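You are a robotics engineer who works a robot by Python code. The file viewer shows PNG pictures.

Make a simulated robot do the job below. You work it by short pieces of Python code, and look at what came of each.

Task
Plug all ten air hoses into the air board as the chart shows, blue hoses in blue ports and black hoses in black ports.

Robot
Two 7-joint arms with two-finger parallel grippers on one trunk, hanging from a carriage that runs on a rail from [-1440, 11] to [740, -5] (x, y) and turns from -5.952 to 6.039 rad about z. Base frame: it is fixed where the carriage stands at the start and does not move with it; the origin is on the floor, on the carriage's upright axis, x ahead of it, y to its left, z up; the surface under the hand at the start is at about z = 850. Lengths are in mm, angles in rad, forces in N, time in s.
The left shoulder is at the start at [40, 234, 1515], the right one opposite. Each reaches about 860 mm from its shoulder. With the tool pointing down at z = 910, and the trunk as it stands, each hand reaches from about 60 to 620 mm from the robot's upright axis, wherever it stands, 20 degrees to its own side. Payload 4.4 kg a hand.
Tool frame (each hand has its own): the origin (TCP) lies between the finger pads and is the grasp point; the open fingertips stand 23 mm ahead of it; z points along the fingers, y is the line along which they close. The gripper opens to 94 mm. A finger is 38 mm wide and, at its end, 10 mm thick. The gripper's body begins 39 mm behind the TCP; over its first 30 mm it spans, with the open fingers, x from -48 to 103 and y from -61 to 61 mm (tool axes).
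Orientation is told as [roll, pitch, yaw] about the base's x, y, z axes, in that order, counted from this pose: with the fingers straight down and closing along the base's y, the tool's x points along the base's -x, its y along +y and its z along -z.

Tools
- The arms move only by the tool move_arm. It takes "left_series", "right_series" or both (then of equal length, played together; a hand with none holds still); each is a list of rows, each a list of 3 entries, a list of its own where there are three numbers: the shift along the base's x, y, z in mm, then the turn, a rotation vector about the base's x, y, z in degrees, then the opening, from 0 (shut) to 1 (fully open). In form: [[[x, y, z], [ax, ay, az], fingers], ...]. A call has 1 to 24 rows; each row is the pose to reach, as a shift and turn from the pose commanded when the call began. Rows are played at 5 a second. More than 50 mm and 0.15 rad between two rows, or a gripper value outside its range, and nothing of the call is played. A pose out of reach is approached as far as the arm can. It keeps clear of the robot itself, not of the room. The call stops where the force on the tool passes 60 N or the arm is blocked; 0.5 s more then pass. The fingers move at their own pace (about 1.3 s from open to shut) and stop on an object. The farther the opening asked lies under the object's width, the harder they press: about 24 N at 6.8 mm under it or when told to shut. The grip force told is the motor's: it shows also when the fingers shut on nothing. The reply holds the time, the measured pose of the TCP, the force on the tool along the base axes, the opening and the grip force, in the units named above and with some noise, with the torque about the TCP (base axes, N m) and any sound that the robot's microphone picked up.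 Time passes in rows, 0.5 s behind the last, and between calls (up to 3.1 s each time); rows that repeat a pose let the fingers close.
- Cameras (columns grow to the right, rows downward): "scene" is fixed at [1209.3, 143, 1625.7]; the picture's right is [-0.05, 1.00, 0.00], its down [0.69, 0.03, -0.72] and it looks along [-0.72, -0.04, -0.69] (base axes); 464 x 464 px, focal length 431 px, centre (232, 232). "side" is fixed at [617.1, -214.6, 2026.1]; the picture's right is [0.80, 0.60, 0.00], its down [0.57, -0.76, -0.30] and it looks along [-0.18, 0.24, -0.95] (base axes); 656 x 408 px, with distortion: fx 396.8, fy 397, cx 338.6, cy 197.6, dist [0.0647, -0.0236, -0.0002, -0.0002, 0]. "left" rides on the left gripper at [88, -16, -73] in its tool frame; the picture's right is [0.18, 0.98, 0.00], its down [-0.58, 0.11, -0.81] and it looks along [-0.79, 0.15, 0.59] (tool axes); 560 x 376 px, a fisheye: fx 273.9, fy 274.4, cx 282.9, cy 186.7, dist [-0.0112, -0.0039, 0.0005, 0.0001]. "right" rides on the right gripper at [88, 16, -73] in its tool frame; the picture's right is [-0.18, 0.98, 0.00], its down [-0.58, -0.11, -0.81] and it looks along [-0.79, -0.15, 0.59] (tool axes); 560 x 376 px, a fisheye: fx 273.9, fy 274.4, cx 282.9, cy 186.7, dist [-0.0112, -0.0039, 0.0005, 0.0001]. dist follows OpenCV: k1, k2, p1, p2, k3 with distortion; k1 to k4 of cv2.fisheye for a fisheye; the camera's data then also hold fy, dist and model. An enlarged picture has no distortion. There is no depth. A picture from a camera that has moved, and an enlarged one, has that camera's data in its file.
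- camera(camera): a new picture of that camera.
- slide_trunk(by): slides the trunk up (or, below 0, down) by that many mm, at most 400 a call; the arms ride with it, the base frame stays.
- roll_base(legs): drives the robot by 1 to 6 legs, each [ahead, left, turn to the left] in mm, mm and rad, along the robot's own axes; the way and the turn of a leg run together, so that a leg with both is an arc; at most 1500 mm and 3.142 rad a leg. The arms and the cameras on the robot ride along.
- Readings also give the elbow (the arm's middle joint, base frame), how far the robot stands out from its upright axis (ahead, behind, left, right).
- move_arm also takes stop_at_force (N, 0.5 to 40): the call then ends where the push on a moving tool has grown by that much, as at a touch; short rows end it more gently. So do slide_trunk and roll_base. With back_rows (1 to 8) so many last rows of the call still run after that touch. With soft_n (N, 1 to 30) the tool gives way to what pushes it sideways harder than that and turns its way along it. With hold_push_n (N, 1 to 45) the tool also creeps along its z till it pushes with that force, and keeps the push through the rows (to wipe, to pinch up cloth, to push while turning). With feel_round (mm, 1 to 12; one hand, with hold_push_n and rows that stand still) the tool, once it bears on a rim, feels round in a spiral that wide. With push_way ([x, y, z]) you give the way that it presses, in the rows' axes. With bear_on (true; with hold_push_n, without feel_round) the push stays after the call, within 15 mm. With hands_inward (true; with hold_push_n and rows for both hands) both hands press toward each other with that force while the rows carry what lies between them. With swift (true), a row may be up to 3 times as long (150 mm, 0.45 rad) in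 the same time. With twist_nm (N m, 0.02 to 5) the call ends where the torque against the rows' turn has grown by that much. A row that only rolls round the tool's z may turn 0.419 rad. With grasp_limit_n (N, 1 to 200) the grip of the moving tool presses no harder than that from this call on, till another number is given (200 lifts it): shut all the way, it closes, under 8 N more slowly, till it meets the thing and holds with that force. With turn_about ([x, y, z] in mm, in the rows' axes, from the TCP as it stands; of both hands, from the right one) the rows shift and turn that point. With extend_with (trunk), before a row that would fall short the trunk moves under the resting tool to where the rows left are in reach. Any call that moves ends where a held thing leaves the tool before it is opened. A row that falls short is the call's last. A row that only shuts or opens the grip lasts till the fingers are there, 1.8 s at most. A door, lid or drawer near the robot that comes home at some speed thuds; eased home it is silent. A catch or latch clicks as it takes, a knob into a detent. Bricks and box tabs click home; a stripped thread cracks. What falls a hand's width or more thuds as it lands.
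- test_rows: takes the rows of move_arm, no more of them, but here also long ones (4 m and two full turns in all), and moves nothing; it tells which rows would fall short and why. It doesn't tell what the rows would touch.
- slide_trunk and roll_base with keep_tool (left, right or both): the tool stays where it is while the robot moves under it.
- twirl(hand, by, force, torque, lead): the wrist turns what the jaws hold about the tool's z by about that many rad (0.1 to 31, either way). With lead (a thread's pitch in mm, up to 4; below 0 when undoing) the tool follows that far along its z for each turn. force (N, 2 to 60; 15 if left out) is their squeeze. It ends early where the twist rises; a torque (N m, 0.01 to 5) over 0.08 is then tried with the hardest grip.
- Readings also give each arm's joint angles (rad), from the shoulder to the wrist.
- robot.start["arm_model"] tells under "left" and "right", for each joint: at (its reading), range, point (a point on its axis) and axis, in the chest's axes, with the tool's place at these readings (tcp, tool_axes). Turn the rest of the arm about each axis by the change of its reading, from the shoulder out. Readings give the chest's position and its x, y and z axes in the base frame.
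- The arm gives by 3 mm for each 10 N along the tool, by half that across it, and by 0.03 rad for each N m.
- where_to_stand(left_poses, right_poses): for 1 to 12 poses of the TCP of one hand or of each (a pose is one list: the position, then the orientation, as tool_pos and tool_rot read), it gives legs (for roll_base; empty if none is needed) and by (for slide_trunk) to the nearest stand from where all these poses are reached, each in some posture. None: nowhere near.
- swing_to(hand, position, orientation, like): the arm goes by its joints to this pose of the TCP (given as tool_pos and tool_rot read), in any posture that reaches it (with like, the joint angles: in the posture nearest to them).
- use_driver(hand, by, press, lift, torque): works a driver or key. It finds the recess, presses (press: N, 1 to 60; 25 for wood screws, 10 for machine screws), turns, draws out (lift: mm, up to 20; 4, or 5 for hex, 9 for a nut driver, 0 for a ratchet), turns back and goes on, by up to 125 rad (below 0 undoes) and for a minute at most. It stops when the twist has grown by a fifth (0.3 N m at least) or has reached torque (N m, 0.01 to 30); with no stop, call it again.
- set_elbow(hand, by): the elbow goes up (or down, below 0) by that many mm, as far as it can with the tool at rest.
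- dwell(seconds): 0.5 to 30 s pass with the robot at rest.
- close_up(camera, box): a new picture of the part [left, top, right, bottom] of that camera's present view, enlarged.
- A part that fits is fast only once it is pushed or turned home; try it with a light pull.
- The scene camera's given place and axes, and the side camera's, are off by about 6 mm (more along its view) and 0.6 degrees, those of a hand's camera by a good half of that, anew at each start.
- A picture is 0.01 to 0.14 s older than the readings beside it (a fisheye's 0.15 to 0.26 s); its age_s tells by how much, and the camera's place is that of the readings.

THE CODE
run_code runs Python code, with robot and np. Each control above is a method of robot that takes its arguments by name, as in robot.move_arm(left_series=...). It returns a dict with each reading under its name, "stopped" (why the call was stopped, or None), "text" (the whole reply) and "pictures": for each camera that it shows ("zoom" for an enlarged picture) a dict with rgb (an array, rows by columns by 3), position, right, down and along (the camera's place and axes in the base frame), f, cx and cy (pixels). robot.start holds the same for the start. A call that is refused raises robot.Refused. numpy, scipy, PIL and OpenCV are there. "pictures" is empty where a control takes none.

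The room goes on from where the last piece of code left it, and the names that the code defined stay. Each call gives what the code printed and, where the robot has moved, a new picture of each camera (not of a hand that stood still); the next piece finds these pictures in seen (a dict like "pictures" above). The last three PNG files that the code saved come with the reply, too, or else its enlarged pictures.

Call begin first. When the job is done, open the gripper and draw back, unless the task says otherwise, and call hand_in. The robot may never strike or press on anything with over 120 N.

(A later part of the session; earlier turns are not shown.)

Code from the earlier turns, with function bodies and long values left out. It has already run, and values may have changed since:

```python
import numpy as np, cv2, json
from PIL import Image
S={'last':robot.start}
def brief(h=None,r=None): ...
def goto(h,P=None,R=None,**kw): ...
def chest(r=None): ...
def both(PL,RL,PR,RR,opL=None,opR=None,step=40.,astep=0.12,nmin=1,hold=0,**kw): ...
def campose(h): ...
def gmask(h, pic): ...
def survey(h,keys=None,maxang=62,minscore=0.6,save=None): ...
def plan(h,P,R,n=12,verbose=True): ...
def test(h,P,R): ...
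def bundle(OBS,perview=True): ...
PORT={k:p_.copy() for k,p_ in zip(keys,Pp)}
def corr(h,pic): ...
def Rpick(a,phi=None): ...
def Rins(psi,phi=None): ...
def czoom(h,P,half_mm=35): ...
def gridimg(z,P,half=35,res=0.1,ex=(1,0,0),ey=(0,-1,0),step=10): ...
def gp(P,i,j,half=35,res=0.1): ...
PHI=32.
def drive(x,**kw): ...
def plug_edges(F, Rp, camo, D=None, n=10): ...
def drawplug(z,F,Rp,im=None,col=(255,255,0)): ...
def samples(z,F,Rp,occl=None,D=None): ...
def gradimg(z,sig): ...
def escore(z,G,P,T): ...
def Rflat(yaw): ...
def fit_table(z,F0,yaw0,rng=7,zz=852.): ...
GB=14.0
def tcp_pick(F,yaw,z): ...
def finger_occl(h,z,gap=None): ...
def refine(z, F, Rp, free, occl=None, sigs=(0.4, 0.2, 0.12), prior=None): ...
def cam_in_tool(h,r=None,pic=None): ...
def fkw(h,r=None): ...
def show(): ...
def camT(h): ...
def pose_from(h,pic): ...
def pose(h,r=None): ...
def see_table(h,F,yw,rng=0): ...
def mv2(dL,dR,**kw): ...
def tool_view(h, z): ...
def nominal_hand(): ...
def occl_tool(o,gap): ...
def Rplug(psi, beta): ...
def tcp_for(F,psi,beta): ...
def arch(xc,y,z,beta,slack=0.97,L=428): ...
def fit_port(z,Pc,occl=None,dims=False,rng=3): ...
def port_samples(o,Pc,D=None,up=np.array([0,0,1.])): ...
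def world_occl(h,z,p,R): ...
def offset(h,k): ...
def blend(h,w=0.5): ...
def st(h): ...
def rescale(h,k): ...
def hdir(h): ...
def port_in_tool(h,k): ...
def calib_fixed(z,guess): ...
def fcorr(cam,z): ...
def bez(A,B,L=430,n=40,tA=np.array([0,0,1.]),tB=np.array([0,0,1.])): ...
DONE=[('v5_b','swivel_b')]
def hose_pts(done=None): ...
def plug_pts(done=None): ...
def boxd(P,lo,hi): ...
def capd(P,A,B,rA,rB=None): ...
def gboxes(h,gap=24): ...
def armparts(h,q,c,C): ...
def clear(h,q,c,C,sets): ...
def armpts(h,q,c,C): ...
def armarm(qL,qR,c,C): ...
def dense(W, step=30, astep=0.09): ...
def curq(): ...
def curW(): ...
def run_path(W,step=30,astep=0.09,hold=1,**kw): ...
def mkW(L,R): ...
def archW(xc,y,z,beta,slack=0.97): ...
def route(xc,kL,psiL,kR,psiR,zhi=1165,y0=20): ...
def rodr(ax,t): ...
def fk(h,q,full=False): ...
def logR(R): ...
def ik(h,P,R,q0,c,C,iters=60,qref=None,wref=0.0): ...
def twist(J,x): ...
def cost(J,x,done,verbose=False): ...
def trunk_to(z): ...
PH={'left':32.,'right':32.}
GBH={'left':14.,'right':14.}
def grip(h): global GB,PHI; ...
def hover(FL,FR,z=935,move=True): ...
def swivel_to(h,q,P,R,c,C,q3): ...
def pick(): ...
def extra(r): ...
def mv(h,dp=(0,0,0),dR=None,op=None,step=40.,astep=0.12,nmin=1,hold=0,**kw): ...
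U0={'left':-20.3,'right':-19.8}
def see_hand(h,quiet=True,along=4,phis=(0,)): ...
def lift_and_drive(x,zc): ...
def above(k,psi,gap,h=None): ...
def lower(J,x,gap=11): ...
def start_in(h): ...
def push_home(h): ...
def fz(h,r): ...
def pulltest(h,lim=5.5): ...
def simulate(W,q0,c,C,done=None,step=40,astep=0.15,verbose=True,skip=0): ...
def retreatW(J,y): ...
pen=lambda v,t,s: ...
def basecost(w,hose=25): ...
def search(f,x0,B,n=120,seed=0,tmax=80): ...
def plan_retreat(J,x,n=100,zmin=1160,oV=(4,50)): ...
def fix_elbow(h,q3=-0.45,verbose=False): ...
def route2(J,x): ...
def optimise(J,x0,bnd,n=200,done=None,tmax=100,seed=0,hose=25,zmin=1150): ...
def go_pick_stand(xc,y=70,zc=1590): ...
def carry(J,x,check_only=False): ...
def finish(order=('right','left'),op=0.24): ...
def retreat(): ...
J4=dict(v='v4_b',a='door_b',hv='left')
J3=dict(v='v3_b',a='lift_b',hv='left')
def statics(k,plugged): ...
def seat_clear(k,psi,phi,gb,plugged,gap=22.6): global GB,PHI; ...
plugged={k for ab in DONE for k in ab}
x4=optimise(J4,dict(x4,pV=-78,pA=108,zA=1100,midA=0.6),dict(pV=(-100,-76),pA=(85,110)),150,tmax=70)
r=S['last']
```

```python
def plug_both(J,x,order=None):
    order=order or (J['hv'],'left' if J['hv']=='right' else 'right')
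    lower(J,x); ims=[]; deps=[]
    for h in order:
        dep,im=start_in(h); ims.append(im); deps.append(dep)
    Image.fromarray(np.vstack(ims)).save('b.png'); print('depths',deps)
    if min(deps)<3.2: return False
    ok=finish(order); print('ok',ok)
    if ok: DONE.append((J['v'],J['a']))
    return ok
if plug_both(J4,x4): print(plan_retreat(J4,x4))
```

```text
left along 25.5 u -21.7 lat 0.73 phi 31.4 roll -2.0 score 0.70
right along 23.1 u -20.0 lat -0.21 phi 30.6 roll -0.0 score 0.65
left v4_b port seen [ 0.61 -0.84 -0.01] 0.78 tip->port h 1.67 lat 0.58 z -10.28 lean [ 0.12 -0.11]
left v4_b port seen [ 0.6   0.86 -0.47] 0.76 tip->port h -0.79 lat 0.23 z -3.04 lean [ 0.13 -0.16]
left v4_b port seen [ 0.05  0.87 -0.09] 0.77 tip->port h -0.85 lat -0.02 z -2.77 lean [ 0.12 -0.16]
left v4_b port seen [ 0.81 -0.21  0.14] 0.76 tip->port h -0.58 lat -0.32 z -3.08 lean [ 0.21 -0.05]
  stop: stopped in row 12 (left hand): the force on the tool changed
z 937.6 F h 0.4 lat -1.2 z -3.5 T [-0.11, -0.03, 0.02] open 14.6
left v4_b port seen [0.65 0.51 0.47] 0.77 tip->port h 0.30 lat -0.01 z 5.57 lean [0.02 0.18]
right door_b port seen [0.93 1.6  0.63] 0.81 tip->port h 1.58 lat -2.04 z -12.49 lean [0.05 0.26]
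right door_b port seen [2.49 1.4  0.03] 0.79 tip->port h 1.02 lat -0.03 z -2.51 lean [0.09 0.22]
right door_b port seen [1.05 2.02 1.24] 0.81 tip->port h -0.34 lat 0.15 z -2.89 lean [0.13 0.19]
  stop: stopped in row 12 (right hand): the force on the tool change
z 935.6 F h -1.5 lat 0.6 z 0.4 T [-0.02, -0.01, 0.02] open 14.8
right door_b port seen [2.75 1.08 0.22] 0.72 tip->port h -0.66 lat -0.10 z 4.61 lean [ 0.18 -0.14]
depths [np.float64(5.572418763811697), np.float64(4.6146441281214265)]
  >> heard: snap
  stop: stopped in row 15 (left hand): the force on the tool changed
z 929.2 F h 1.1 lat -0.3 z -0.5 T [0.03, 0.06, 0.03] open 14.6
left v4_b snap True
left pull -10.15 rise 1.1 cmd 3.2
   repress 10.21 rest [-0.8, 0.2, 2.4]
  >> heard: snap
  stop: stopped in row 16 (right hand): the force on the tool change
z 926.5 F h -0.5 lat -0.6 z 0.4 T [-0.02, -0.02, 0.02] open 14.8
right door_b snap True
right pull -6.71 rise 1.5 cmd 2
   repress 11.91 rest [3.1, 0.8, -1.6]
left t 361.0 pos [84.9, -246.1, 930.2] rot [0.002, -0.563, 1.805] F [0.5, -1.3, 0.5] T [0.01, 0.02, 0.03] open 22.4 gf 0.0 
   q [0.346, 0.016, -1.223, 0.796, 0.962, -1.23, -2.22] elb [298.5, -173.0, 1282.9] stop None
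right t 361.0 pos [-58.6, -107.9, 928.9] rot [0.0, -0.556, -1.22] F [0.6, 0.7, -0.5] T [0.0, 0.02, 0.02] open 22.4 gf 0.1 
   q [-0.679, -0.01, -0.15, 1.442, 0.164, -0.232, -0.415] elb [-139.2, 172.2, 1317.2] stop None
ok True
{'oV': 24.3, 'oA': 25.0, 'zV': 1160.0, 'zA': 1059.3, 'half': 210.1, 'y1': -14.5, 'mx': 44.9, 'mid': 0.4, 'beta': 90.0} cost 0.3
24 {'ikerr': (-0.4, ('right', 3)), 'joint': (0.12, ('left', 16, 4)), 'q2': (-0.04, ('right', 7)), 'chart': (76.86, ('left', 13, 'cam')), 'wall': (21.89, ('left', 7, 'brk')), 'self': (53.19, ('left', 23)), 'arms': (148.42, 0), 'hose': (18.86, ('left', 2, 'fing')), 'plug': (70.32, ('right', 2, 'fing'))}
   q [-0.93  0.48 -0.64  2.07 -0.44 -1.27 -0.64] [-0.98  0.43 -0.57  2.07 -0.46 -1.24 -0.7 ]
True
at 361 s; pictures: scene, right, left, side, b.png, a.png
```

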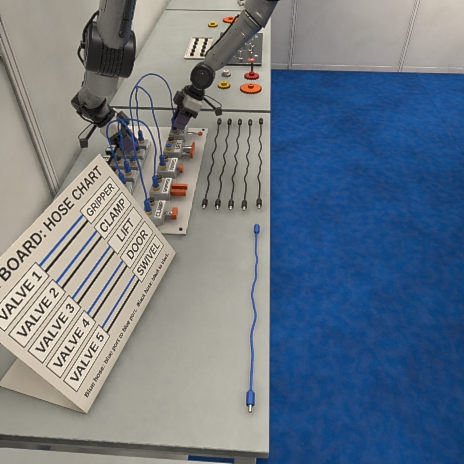

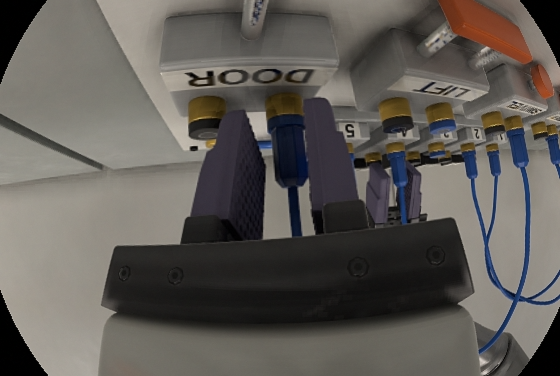

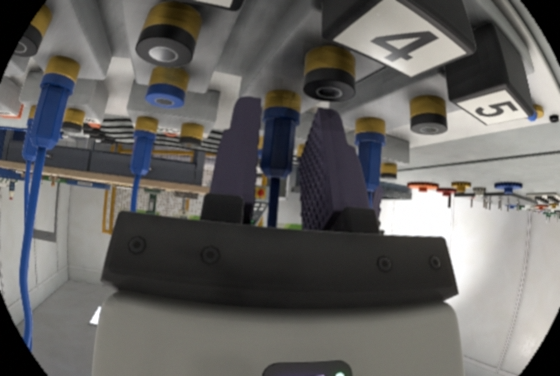

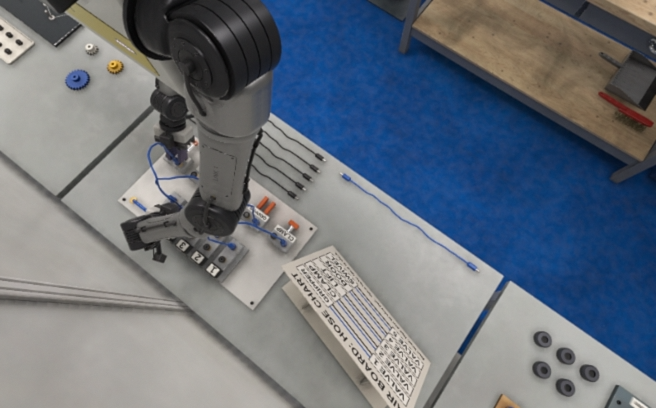

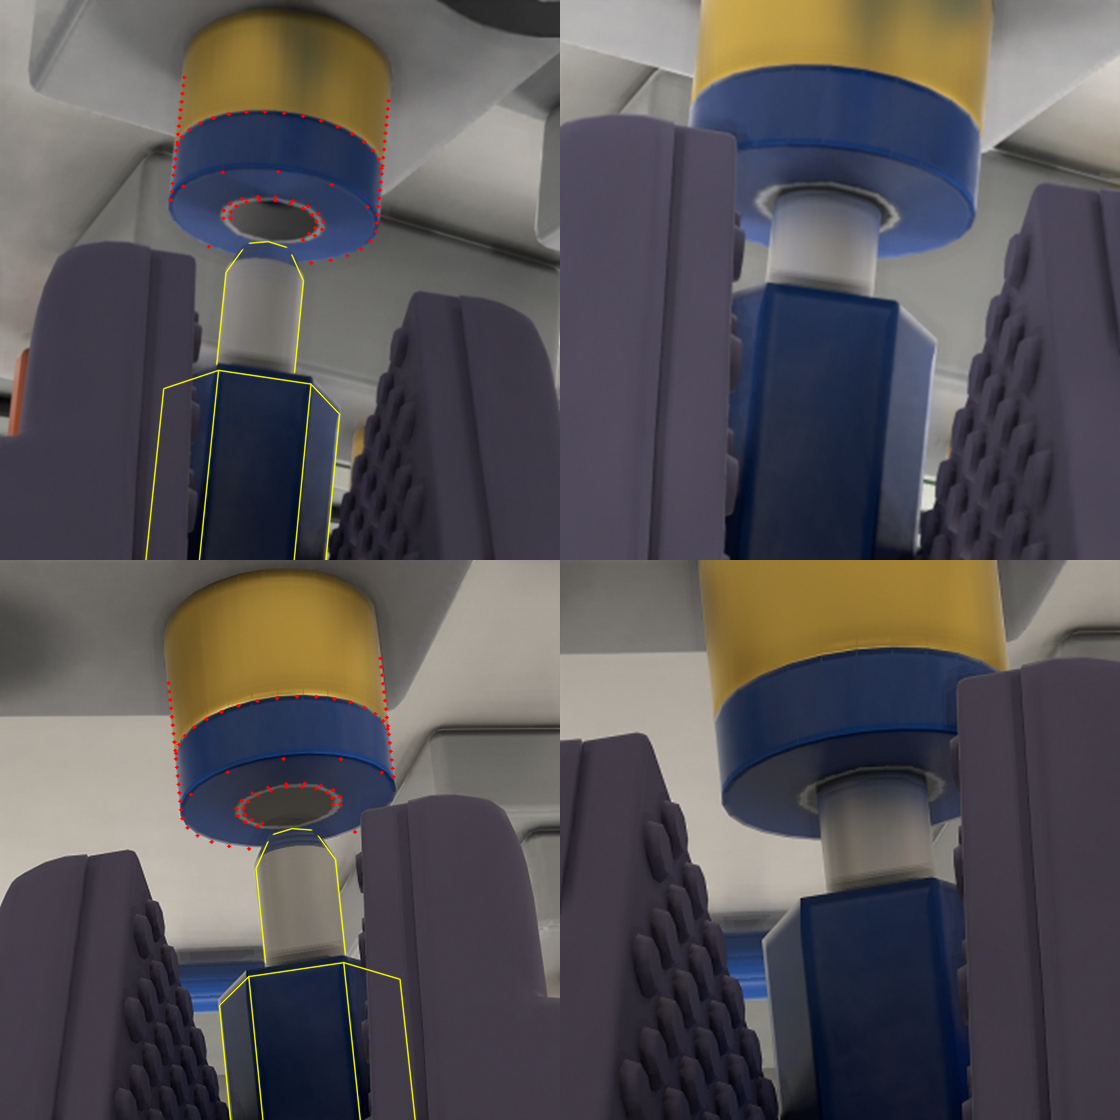

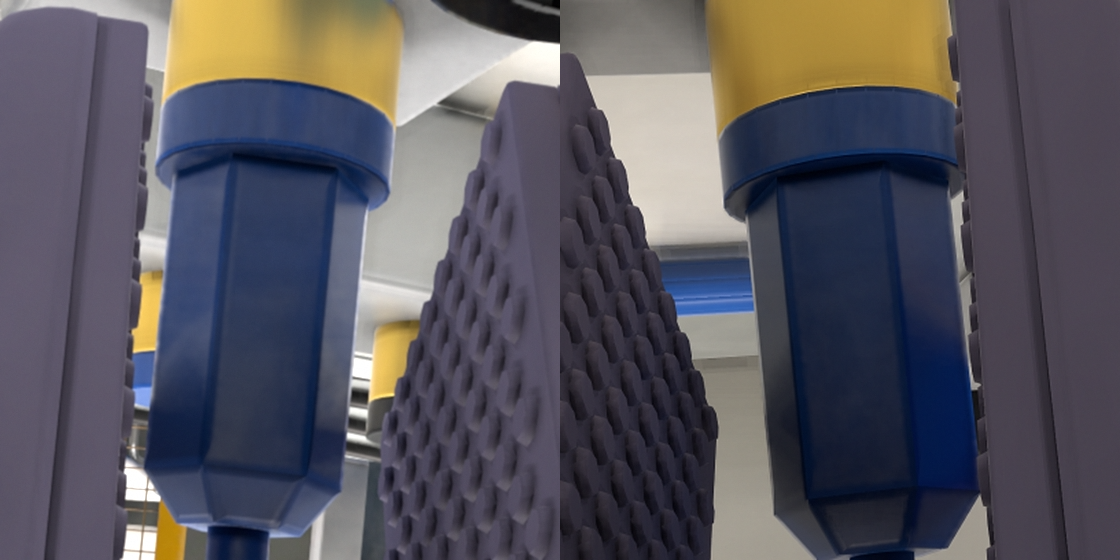

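```python
retreat()
def archW(xc,y,z,beta,slack=0.97,L=428):
    b=np.radians(max(beta,1e-3)); half=L*np.sin(b)/b*slack/2+29*np.cos(b); o={}
    for h,sg,psi in (('left',1,0),('right',-1,180)):
        grip(h); o[h]=tcp_for((xc+sg*half,y,z),psi,beta)
    return o
PH.update(left=30.,right=32.); GBH.update(left=19.5,right=14.); U0['left']=-20.0
x3=optimise(J3,dict(x4,xc=145,pV=-80,pA=108),dict(pV=(-102,-76),pA=(85,110)),150,tmax=70)
```

```text
left t 370.6 pos [295.2, 47.9, 1071.5] rot [0.001, 0.223, -3.142] F [-0.9, -0.7, 0.5] T [-0.05, 0.01, 0.01] open 22.4 gf 0.1 
   q [-0.853, 0.552, -0.747, 2.063, -0.417, -1.316, -0.536] elb [499.2, 196.2, 1397.7] stop None
right t 370.6 pos [-124.2, 51.9, 1071.7] rot [0.001, 0.225, -0.004] F [-0.6, 0.5, -0.7] T [-0.04, 0.0, -0.02] open 22.4 gf 0.1 
   q [-0.972, 0.44, -0.578, 2.063, -0.45, -1.236, -0.682] elb [-290.6, 232.5, 1412.5] stop None
{'xc': 173.2, 'zc': 1630.0, 'half': 145.0, 'y1': -60.0, 'zV': 1150.0, 'zA': 1111.6, 'pV': -87.4, 'pA': 110.0, 'mid': 0.5, 'midA': 0.4, 'mx': 27.8, 'my': -20.0, 'oA': 8.0} cost 3.19
twist -61
22 {'ikerr': (-0.24, ('left', 21)), 'joint': (0.08, ('left', 14, 6)), 'q2': (-0.13, ('right', 14)), 'hose': (15.32, ('left', 21, 'body')), 'plug': (31.62, ('left', 21, 'fing')), 'chart': (61.01, ('left', 8, 'cam')), 'wall': (41.46, ('left', 14, 'cam')), 'self': (60.27, ('left', 10)), 'arms': (94.42, 21)}
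   q [ 0.35 -0.12 -1.18  0.64  0.81 -1.26 -2.36] [-0.66 -0.07 -0.13  1.4   0.15 -0.22 -0.46]
at 371 s; pictures: scene, right, left, side, a.png, b.png
```

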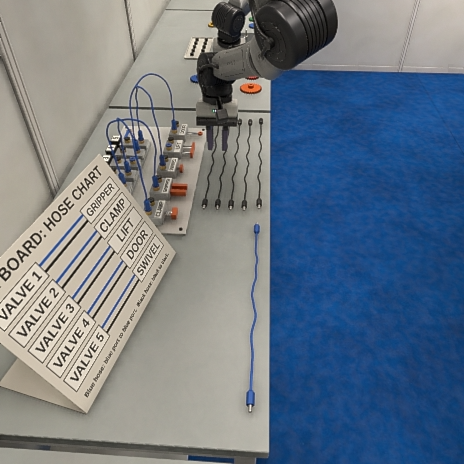

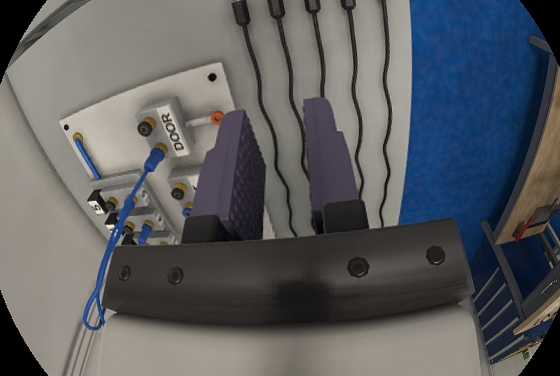

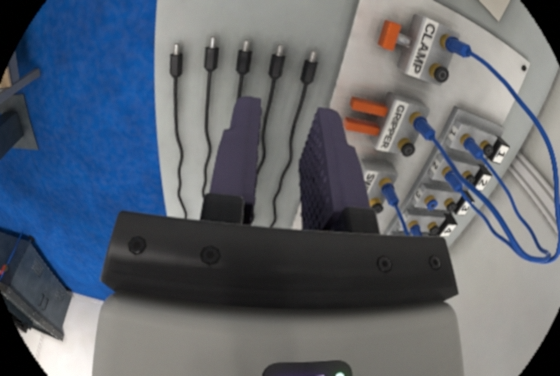

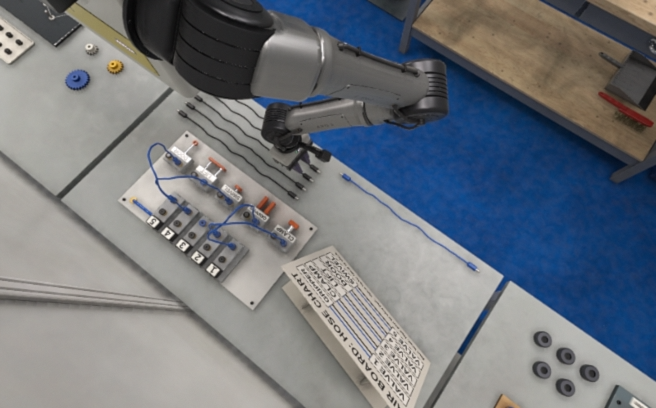

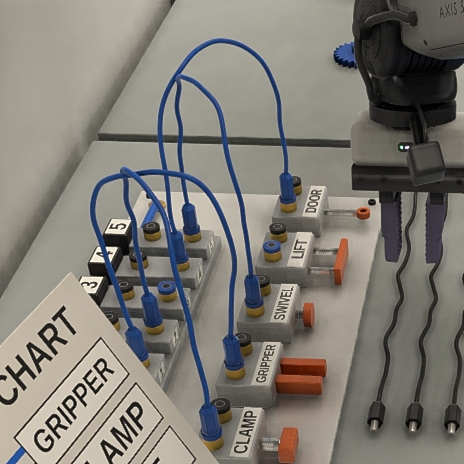

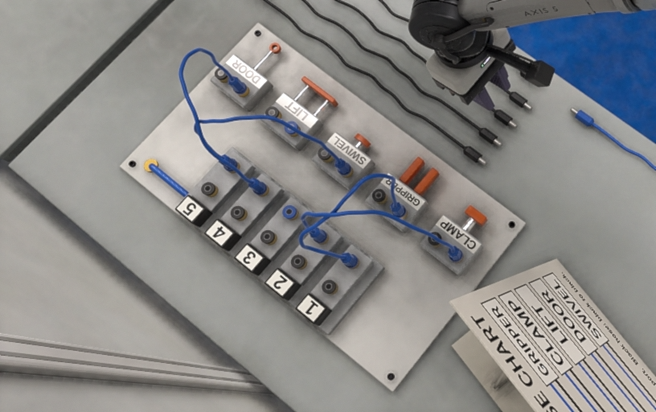

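```python
go_pick_stand(608)
hover((850,150),(370,153)); brief()
```

```text
left elbow by 25.2 -> [-1.007, 0.365, -0.503, 2.066, -0.463, -1.203, -0.789]
right elbow by 11.6 -> [-1.026, 0.356, -0.483, 2.063, -0.463, -1.187, -0.791]
6 {'ikerr': (-0.02, ('left', 1)), 'joint': (0.15, ('right', 0, 1)), 'q2': (0.07, ('right', 5)), 'hose': (140.68, ('left', 0, 'body')), 'plug': (174.28, ('left', 5, 'body')), 'chart': (196.5, ('left', 5, 'fing')), 'wall': (336.64, ('right', 5, 'upper')), 'self': (22.66, ('left', 5)), 'arms': (90.12, 5)}
   q [-0.83  0.07 -0.5   1.51 -1.16 -1.62 -0.56] [-0.85  0.07 -0.48  1.53 -1.15 -1.59 -0.57]
chest [607.4, -3.2, 1590.6] [607.6, -2.3, -1.568] None
left plug [850.2  148.92 856.  ] 0.1 0.64
right plug [370.26 152.89 856.  ] 180.0 0.58
left t 380.0 pos [813.4, 151.5, 935.6] rot [0.002, 1.046, -3.137] F [0.8, 0.3, 0.2] T [0.0, -0.01, 0.02] open 37.4 gf 0.1 
   q [-0.778, -0.019, -0.538, 1.101, -1.194, -1.546, -0.237] elb [817.7, 200.0, 1307.5] stop None
right t 380.0 pos [399.8, 154.3, 934.7] rot [-0.007, 1.007, -0.006] F [-0.2, 0.0, 0.9] T [0.01, 0.01, 0.01] open 37.8 gf 0.1 
   q [-0.803, -0.012, -0.525, 1.134, -1.194, -1.504, -0.241] elb [395.7, 208.2, 1311.6] stop None
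at 380 s; pictures: scene, right, left, side, a.png
```

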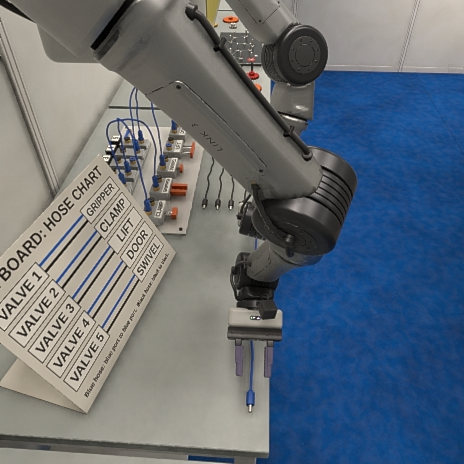

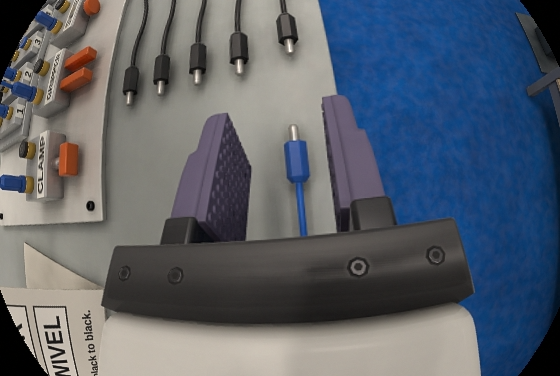

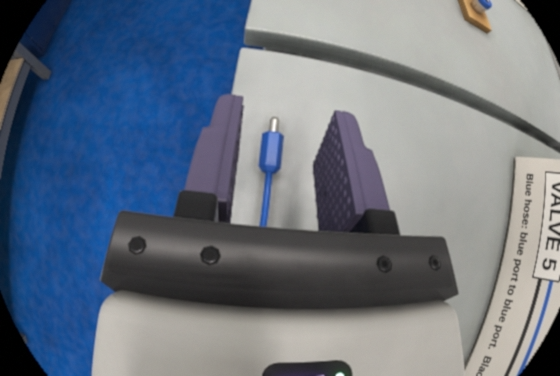

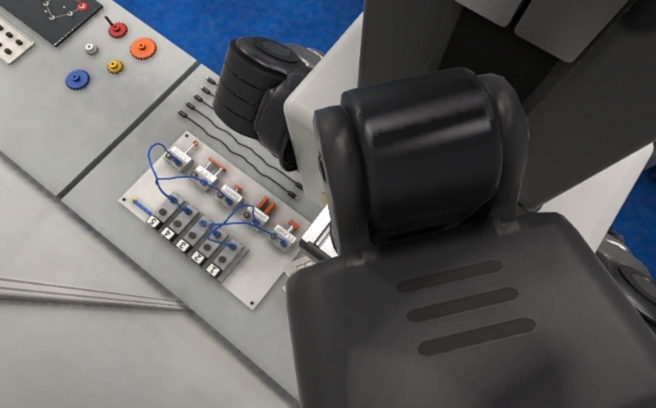

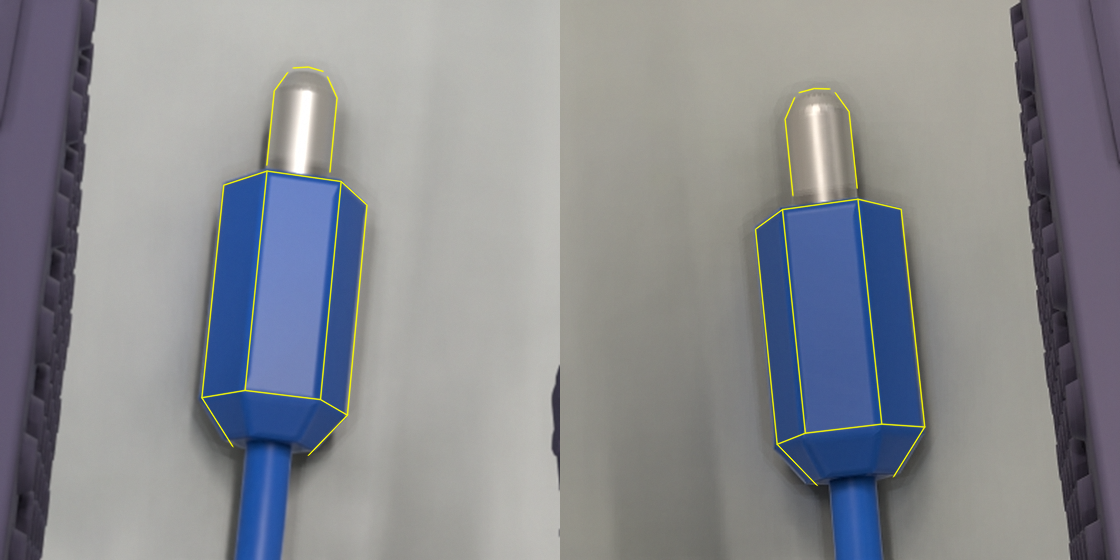

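```python
def pick():
    T={}
    for zt,op in ((897,0.26),(884,None)):
        for h in ('left','right'):
            grip(h); T[h]=tcp_pick(*S['pick'][h],zt)
        both(*T['left'],*T['right'],opL=op,opR=op,hold=2,step=15)
        for h in ('left','right'):
            F,yw,im=see_table(h,*S['pick'][h])
            if abs((yw-S['pick'][h][1]+np.pi)%(2*np.pi)-np.pi)>0.04 or np.linalg.norm(F-S['pick'][h][0])>4.5:
                Image.fromarray(im).save('a.png'); raise Exception('fit jumped')
            S['pick'][h]=(F,yw)
    for h in ('left','right'):
        grip(h)
        for it in range(4):
            P,R=tcp_pick(*S['pick'][h],881.5); goto(h,P,R,hold=1)
            r=mv(h,(0,0,-9),step=1.0,stop_at_force=3)
            F,yw,im=see_table(h,*S['pick'][h]); S['pick'][h]=(F,yw); e=tcp_pick(F,yw,0)[0]-pose(h)[0]; print('   err',e[:2])
            if abs(e[0])<(0.7 if GB>15 else 1.6) and abs(e[1])<2: break
        st(h)
    r=both(None,None,None,None,opL=0,opR=0,hold=6); print(r['left_opening'],r['right_opening'])
    r=mv2((-3,0,25),(3,0,25),step=8,hold=1)
    ims=[]
    for h in ('left','right'): grip(h); ims.append(see_hand(h,quiet=True))
    Image.fromarray(np.hstack(ims)).save('a.png'); print(r['left_opening'],r['right_opening'])
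pick()
```

```text
left plug [851.21 149.29 856.  ] 0.2 0.64
right plug [371.45 153.36 856.  ] 179.0 0.57
left plug [850.75 147.79 856.  ] -0.3 0.63
right plug [370.87 150.35 856.  ] 179.2 0.62
  stop: stopped in row 7 (left hand): the force on the tool changed 
left plug [851.05 148.65 856.  ] -1.1 0.65
   err [-0.27  2.01]
  stop: stopped in row 7 (left hand): the force on the tool changed 
left plug [850.43 149.27 856.  ] -0.7 0.66
   err [0.68 0.07]
z 877.3 F h 0.4 lat 1.0 z -0.3 T [0.0, 0.01, 0.02] open 24.8
  stop: stopped in row 6 (right hand): the force on the tool changed
right plug [370.02 152.04 856.  ] 179.2 0.6
   err [-0.07  1.25]
z 877.8 F h 0.1 lat -0.2 z -0.4 T [0.03, -0.02, -0.02] open 25.0
15.0 14.6
left along 30.6 u -20.9 lat 0.41 phi 28.0 roll -2.7 score 0.76
right along 23.4 u -21.3 lat -0.48 phi 33.0 roll -3.6 score 0.62
15.0 14.6
at 393 s; pictures: scene, right, left, side, a.png
```

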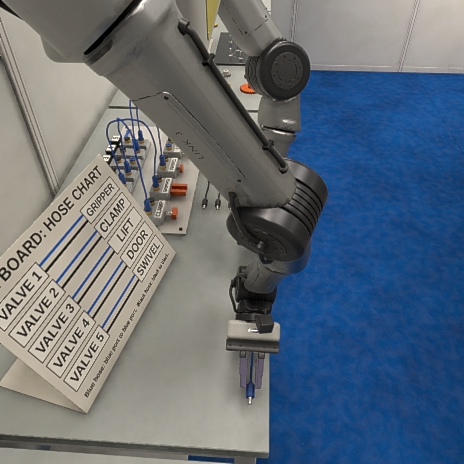

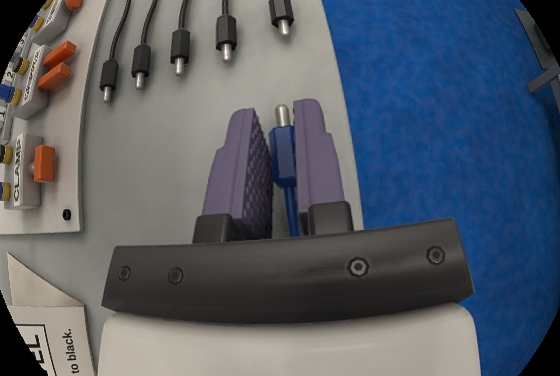

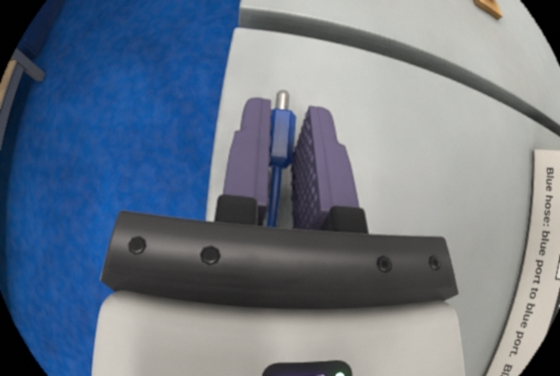

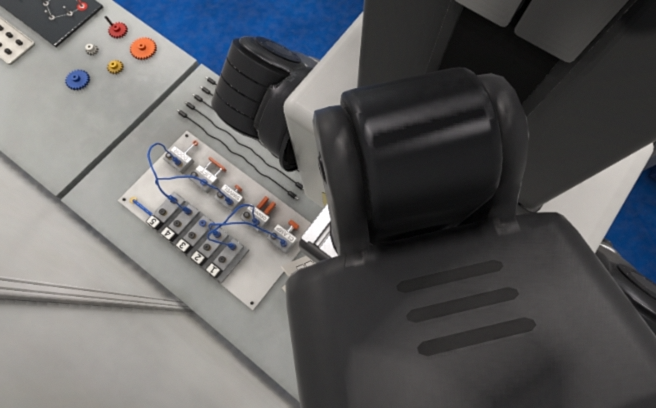

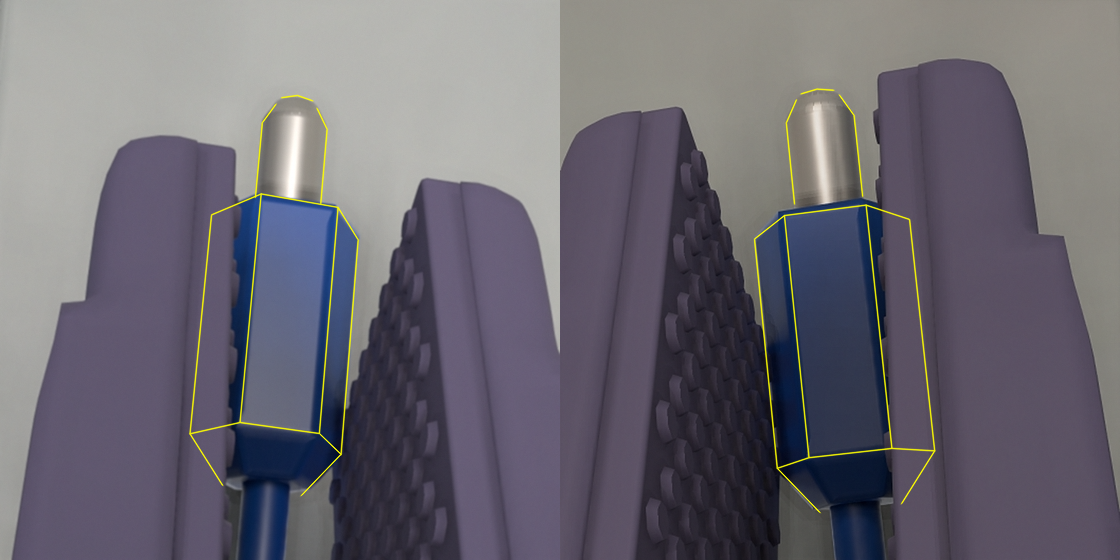

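```python
lift_and_drive(x3['xc'],x3['zc'])
if carry(J3,x3):
    Image.fromarray(np.hstack([see_hand('left',phis=(-8,-4,0,4,8)),see_hand('right')])).save('a.png')
```

```text
{'left': array([-1.01,  0.33, -0.51,  2.07, -0.52, -1.25, -0.79]), 'right': array([-1.02,  0.34, -0.49,  2.06, -0.47, -1.19, -0.8 ])} 15.0 14.6
chest [170.2, -1.7, 1590.0] [174.9, -1.5, -1.573] None
24 {'ikerr': (-0.21, ('left', 23)), 'joint': (0.09, ('left', 16, 6)), 'q2': (-0.13, ('right', 16)), 'hose': (15.32, ('left', 23, 'body')), 'plug': (31.63, ('left', 23, 'fing')), 'chart': (61.89, ('left', 8, 'cam')), 'wall': (41.46, ('left', 16, 'cam')), 'self': (60.48, ('left', 11)), 'arms': (94.43, 23)}
   q [ 0.35 -0.11 -1.2   0.65  0.82 -1.26 -2.36] [-0.66 -0.07 -0.14  1.39  0.12 -0.21 -0.43]
left t 410.7 pos [139.1, -245.2, 992.8] rot [-0.001, -0.524, 1.619] F [1.5, -0.1, -0.6] T [0.01, 0.01, 0.0] open 15.0 gf 24.5 
   q [0.412, 0.07, -1.368, 1.096, 0.953, -1.388, -2.089] elb [402.8, -198.7, 1287.5] stop None
right t 410.7 pos [44.0, -112.6, 988.8] rot [0.001, -0.559, -1.223] F [-0.8, 0.2, -0.7] T [0.02, -0.02, 0.0] open 14.6 gf 24.4 
   q [-0.798, -0.077, -0.145, 1.696, 0.063, -0.379, -0.394] elb [-30.1, 204.7, 1349.1] stop None
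left along 31.0 u -21.0 lat 0.44 phi 29.3 roll -2.9 score 0.76
right along 23.6 u -21.3 lat -0.47 phi 31.3 roll 1.9 score 0.76
at 411 s; pictures: scene, right, left, side, a.png
```

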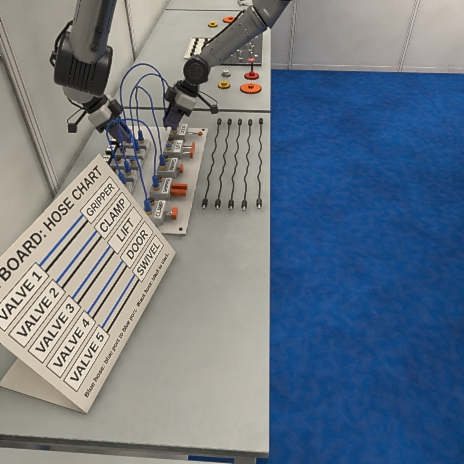

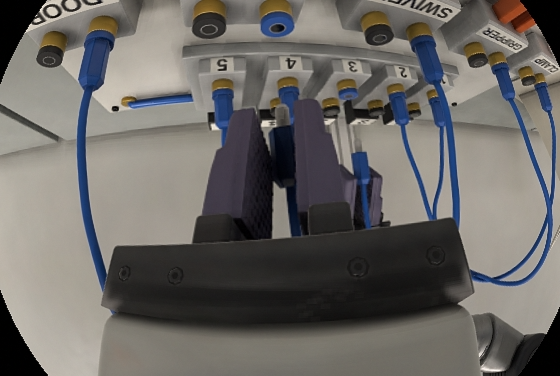

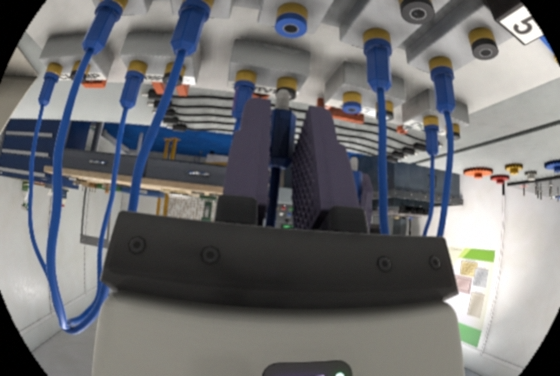

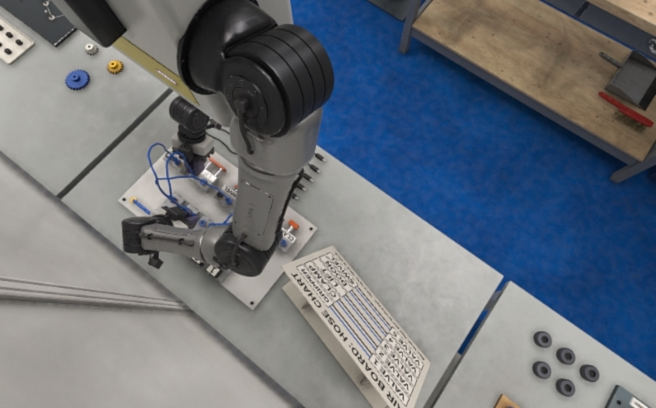

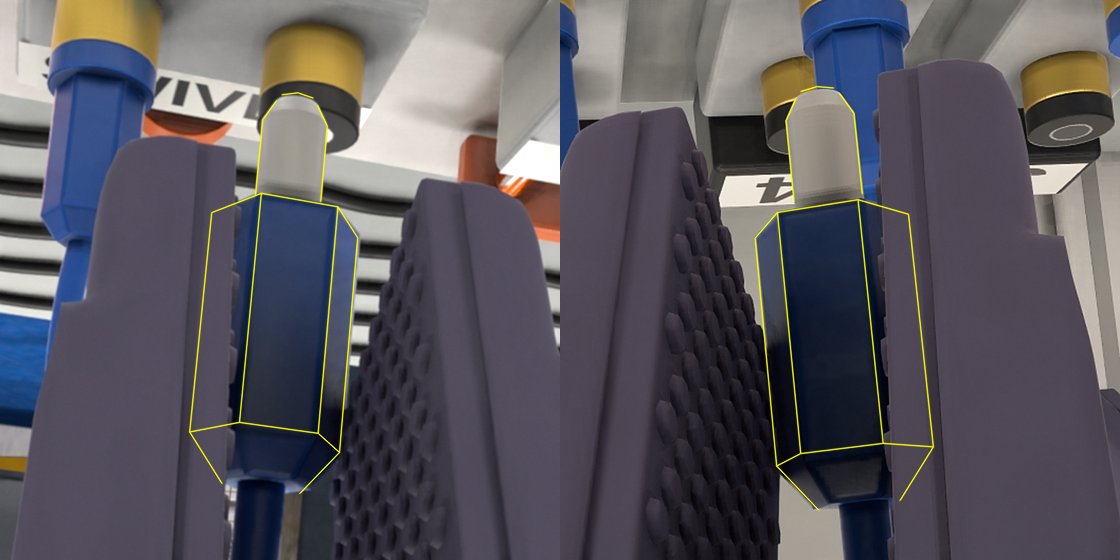

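```python
if plug_both(J3,x3): print(plan_retreat(J3,x3))
```

```text
left along 30.4 u -20.1 lat 0.35 phi 28.6 roll -2.6 score 0.68
right along 23.5 u -21.1 lat -0.39 phi 31.2 roll 2.1 score 0.61
left v3_b port seen [2.07 0.95 0.05] 0.77 tip->port h 1.02 lat 0.85 z -11.66 lean [0.04 0.07]
left v3_b port seen [ 0.7  -0.42  0.49] 0.75 tip->port h -0.04 lat -0.18 z -3.49 lean [0.14 0.03]
  stop: stopped in row 13 (left hand): the force on the tool changed
z 943.0 F h 0.8 lat -0.8 z -4.0 T [-0.13, 0.01, -0.01] open 15.0
left v3_b port seen [ 1.43 -0.18  0.2 ] 0.76 tip->port h -1.24 lat -0.00 z 5.38 lean [ 0.07 -0.09]
right lift_b port seen [ 2.16  1.78 -0.17] 0.78 tip->port h 0.18 lat -1.96 z -13.05 lean [-0.01  0.08]
right lift_b port seen [0.72 2.1  0.33] 0.78 tip->port h 1.10 lat -0.02 z -3.94 lean [ 0.06 -0.08]
right lift_b port seen [2.74 1.84 0.83] 0.77 tip->port h -0.33 lat -0.87 z -2.95 lean [ 0.06 -0.04]
right lift_b port seen [ 1.59  1.32 -1.37] 0.76 tip->port h -1.70 lat 1.41 z -4.42 lean [ 0.02 -0.03]
  stop: stopped in row 12 (right hand): the force on the tool change
z 934.1 F h -0.3 lat 0.4 z -3.2 T [0.07, 0.01, 0.0] open 14.6
right lift_b port seen [ 1.92  0.69 -0.77] 0.71 tip->port h 0.87 lat -0.33 z 6.01 lean [-0.01  0.06]
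depths [np.float64(5.379964019053887), np.float64(6.0120731428434055)]
  >> heard: snap
  stop: stopped in row 16 (left hand): the force on the tool changed
z 934.4 F h 1.3 lat 1.5 z -3.3 T [-0.12, -0.01, 0.04] open 15.0
left v3_b snap True
left pull -7.09 rise 0.7 cmd 2
   repress 8.8 rest [1.0, 1.7, 5.8]
  >> heard: snap
  stop: stopped in row 16 (right hand): the force on the tool change
z 926.9 F h -0.7 lat -0.3 z -0.6 T [-0.09, -0.02, 0.0] open 14.6
right lift_b snap True
right pull -7.2 rise 0.4 cmd 2
   repress 11.45 rest [2.0, 1.1, 2.8]
left t 436.7 pos [138.3, -247.0, 935.3] rot [0.001, -0.532, 1.608] F [-0.6, -0.9, -0.3] T [0.01, 0.02, -0.01] open 22.7 gf 0.2 
   q [0.403, -0.079, -1.356, 0.7, 0.97, -1.241, -2.304] elb [344.5, -193.7, 1293.0] stop None
right t 436.7 pos [45.8, -111.0, 926.8] rot [0.002, -0.561, -1.224] F [-0.1, 0.1, 0.0] T [0.0, -0.01, 0.0] open 22.9 gf 0.1 
   q [-0.672, -0.059, -0.155, 1.415, 0.084, -0.216, -0.379] elb [-34.9, 166.8, 1318.3] stop None
ok True
{'oV': 18.6, 'oA': 25.0, 'zV': 1160.0, 'zA': 1059.3, 'half': 110.0, 'y1': -24.5, 'mx': 3.1, 'mid': 0.5, 'beta': 90.0} cost 0.85
25 {'ikerr': (-0.38, ('right', 3)), 'joint': (0.1, ('left', 18, 4)), 'q2': (-0.07, ('right', 6)), 'chart': (88.64, ('left', 14, 'cam')), 'wall': (22.16, ('left', 7, 'cam')), 'self': (44.04, ('left', 24)), 'arms': (122.93, 0), 'hose': (14.73, ('left', 2, 'fing')), 'plug': (67.68, ('right', 2, 'fing'))}
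   q [-0.78  0.62 -0.86  2.07 -0.4  -1.36 -0.43] [-0.95  0.46 -0.61  2.07 -0.45 -1.26 -0.66]
True
at 437 s; pictures: scene, right, left, side, b.png, a.png
```

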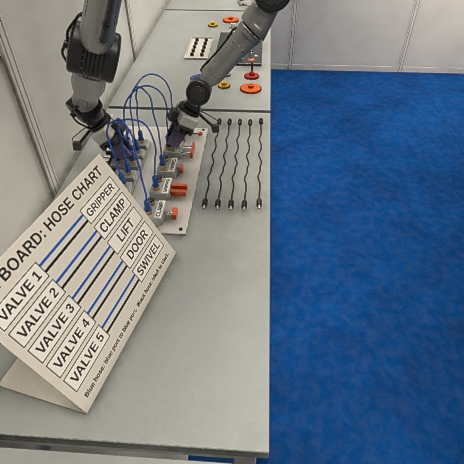

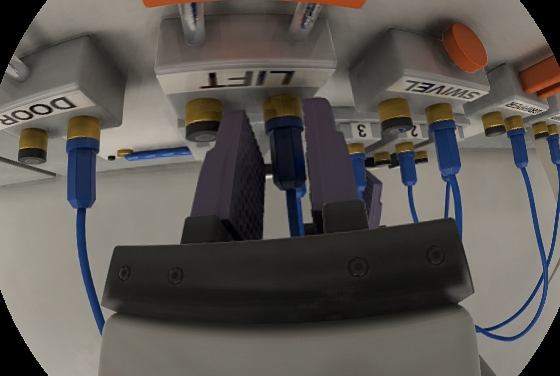

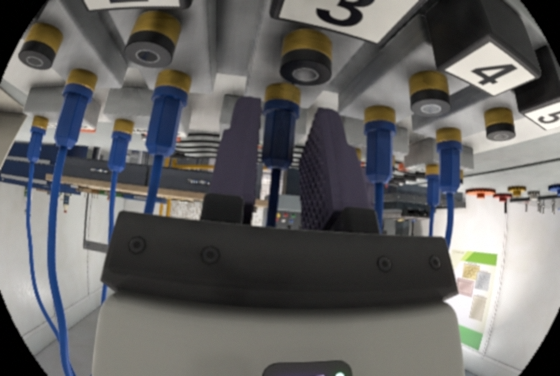

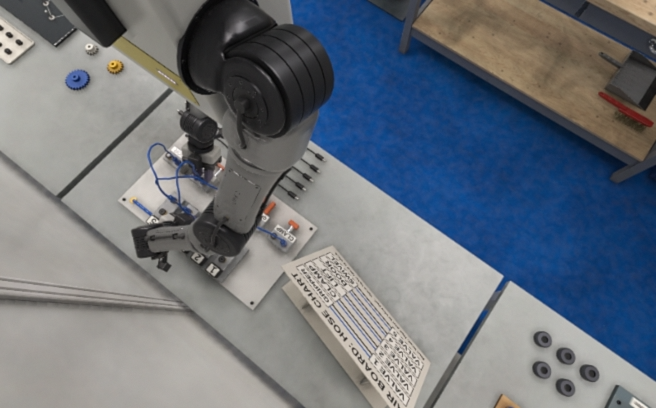

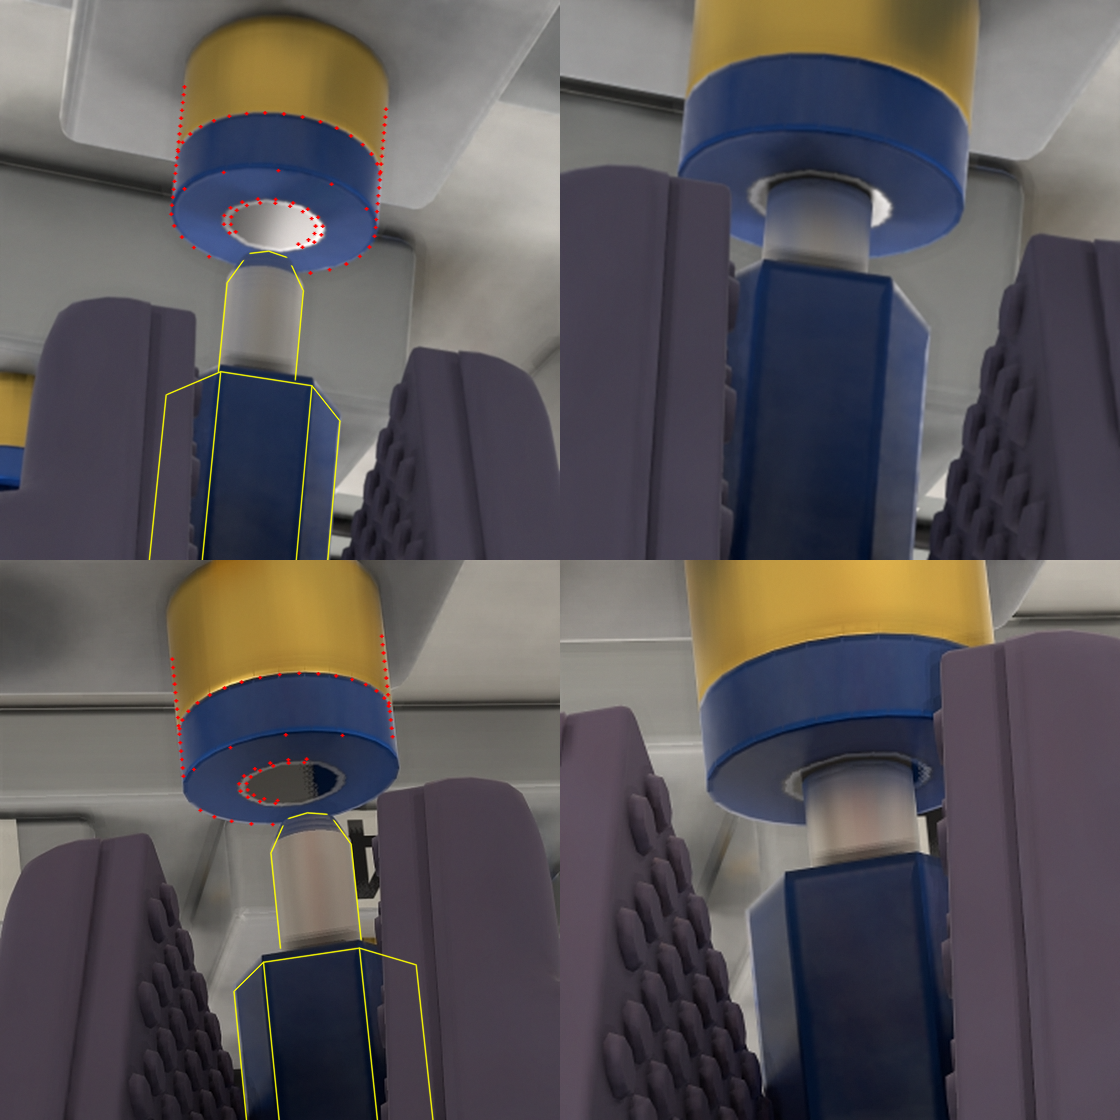

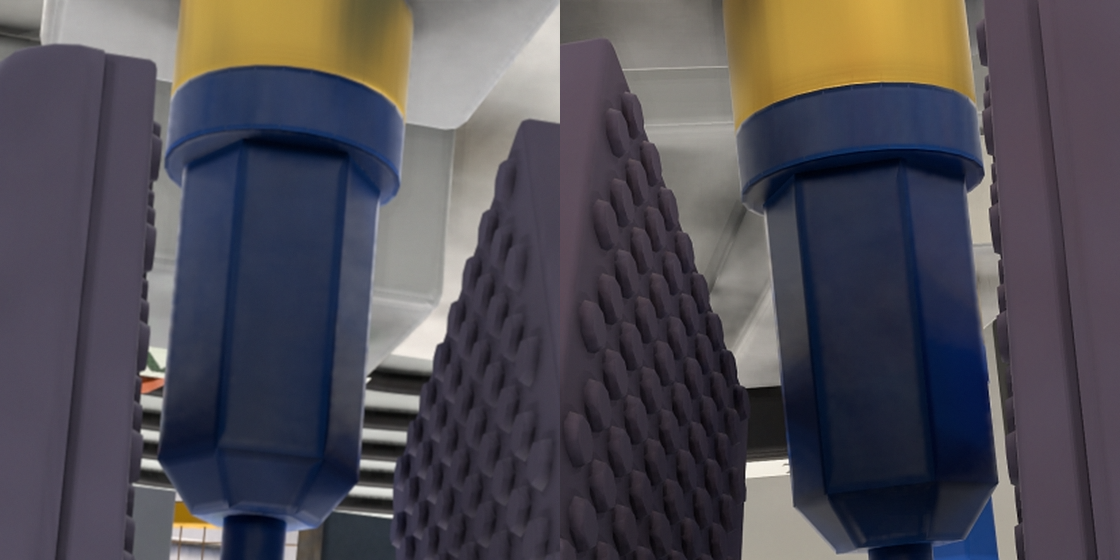

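```python
retreat()
c,C=chest(); grip('right')
W=[curW(),mkW(tcp_for((c[0]+200,10,1060),40,85),tcp_for((c[0]-200,10,1060),140,85))]
w,q=simulate(W,curq(),c,C)
if w['ikerr'][0]>-1 and w['hose'][0]>20 and w['q2'][0]>-0.15:
    run_path(W,hold=2)
    zl=czoom('left',(222,-450,1000),70); zr=czoom('right',(222,-450,1000),70)
    Image.fromarray(np.hstack([zl['rgb'],zr['rgb']])).save('c.png')
```

```text
left t 446.6 pos [380.2, 50.9, 1073.2] rot [-0.003, 0.23, 3.139] F [0.1, 0.2, -0.1] T [0.0, -0.02, -0.04] open 22.7 gf 0.1 
   q [-0.737, 0.649, -0.923, 2.066, -0.38, -1.384, -0.382] elb [609.7, 151.1, 1385.5] stop None
right t 446.6 pos [-43.2, 51.2, 1073.2] rot [-0.009, 0.23, 0.003] F [-0.6, -0.3, 0.4] T [0.01, -0.01, 0.0] open 22.9 gf 0.0 
   q [-0.962, 0.461, -0.604, 2.065, -0.464, -1.244, -0.656] elb [-217.1, 223.9, 1413.6] stop None
7 {'ikerr': (-0.01, ('left', 5)), 'joint': (0.04, ('right', 6, 1)), 'q2': (0.48, ('right', 0)), 'hose': (128.84, ('right', 6, 'fing')), 'plug': (187.58, ('right', 6, 'fing')), 'chart': (150.71, ('left', 6, 'fing')), 'wall': (336.85, ('right', 0, 'upper')), 'self': (51.23, ('left', 0)), 'arms': (269.46, 0)}
   q [-1.01  0.75 -0.58  2.05 -0.37 -0.44  0.29] [-1.12  0.58 -0.37  2.05  0.   -0.4  -0.22]
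at 449 s; pictures: scene, right, left, side, a.png, b.png, c.png
```

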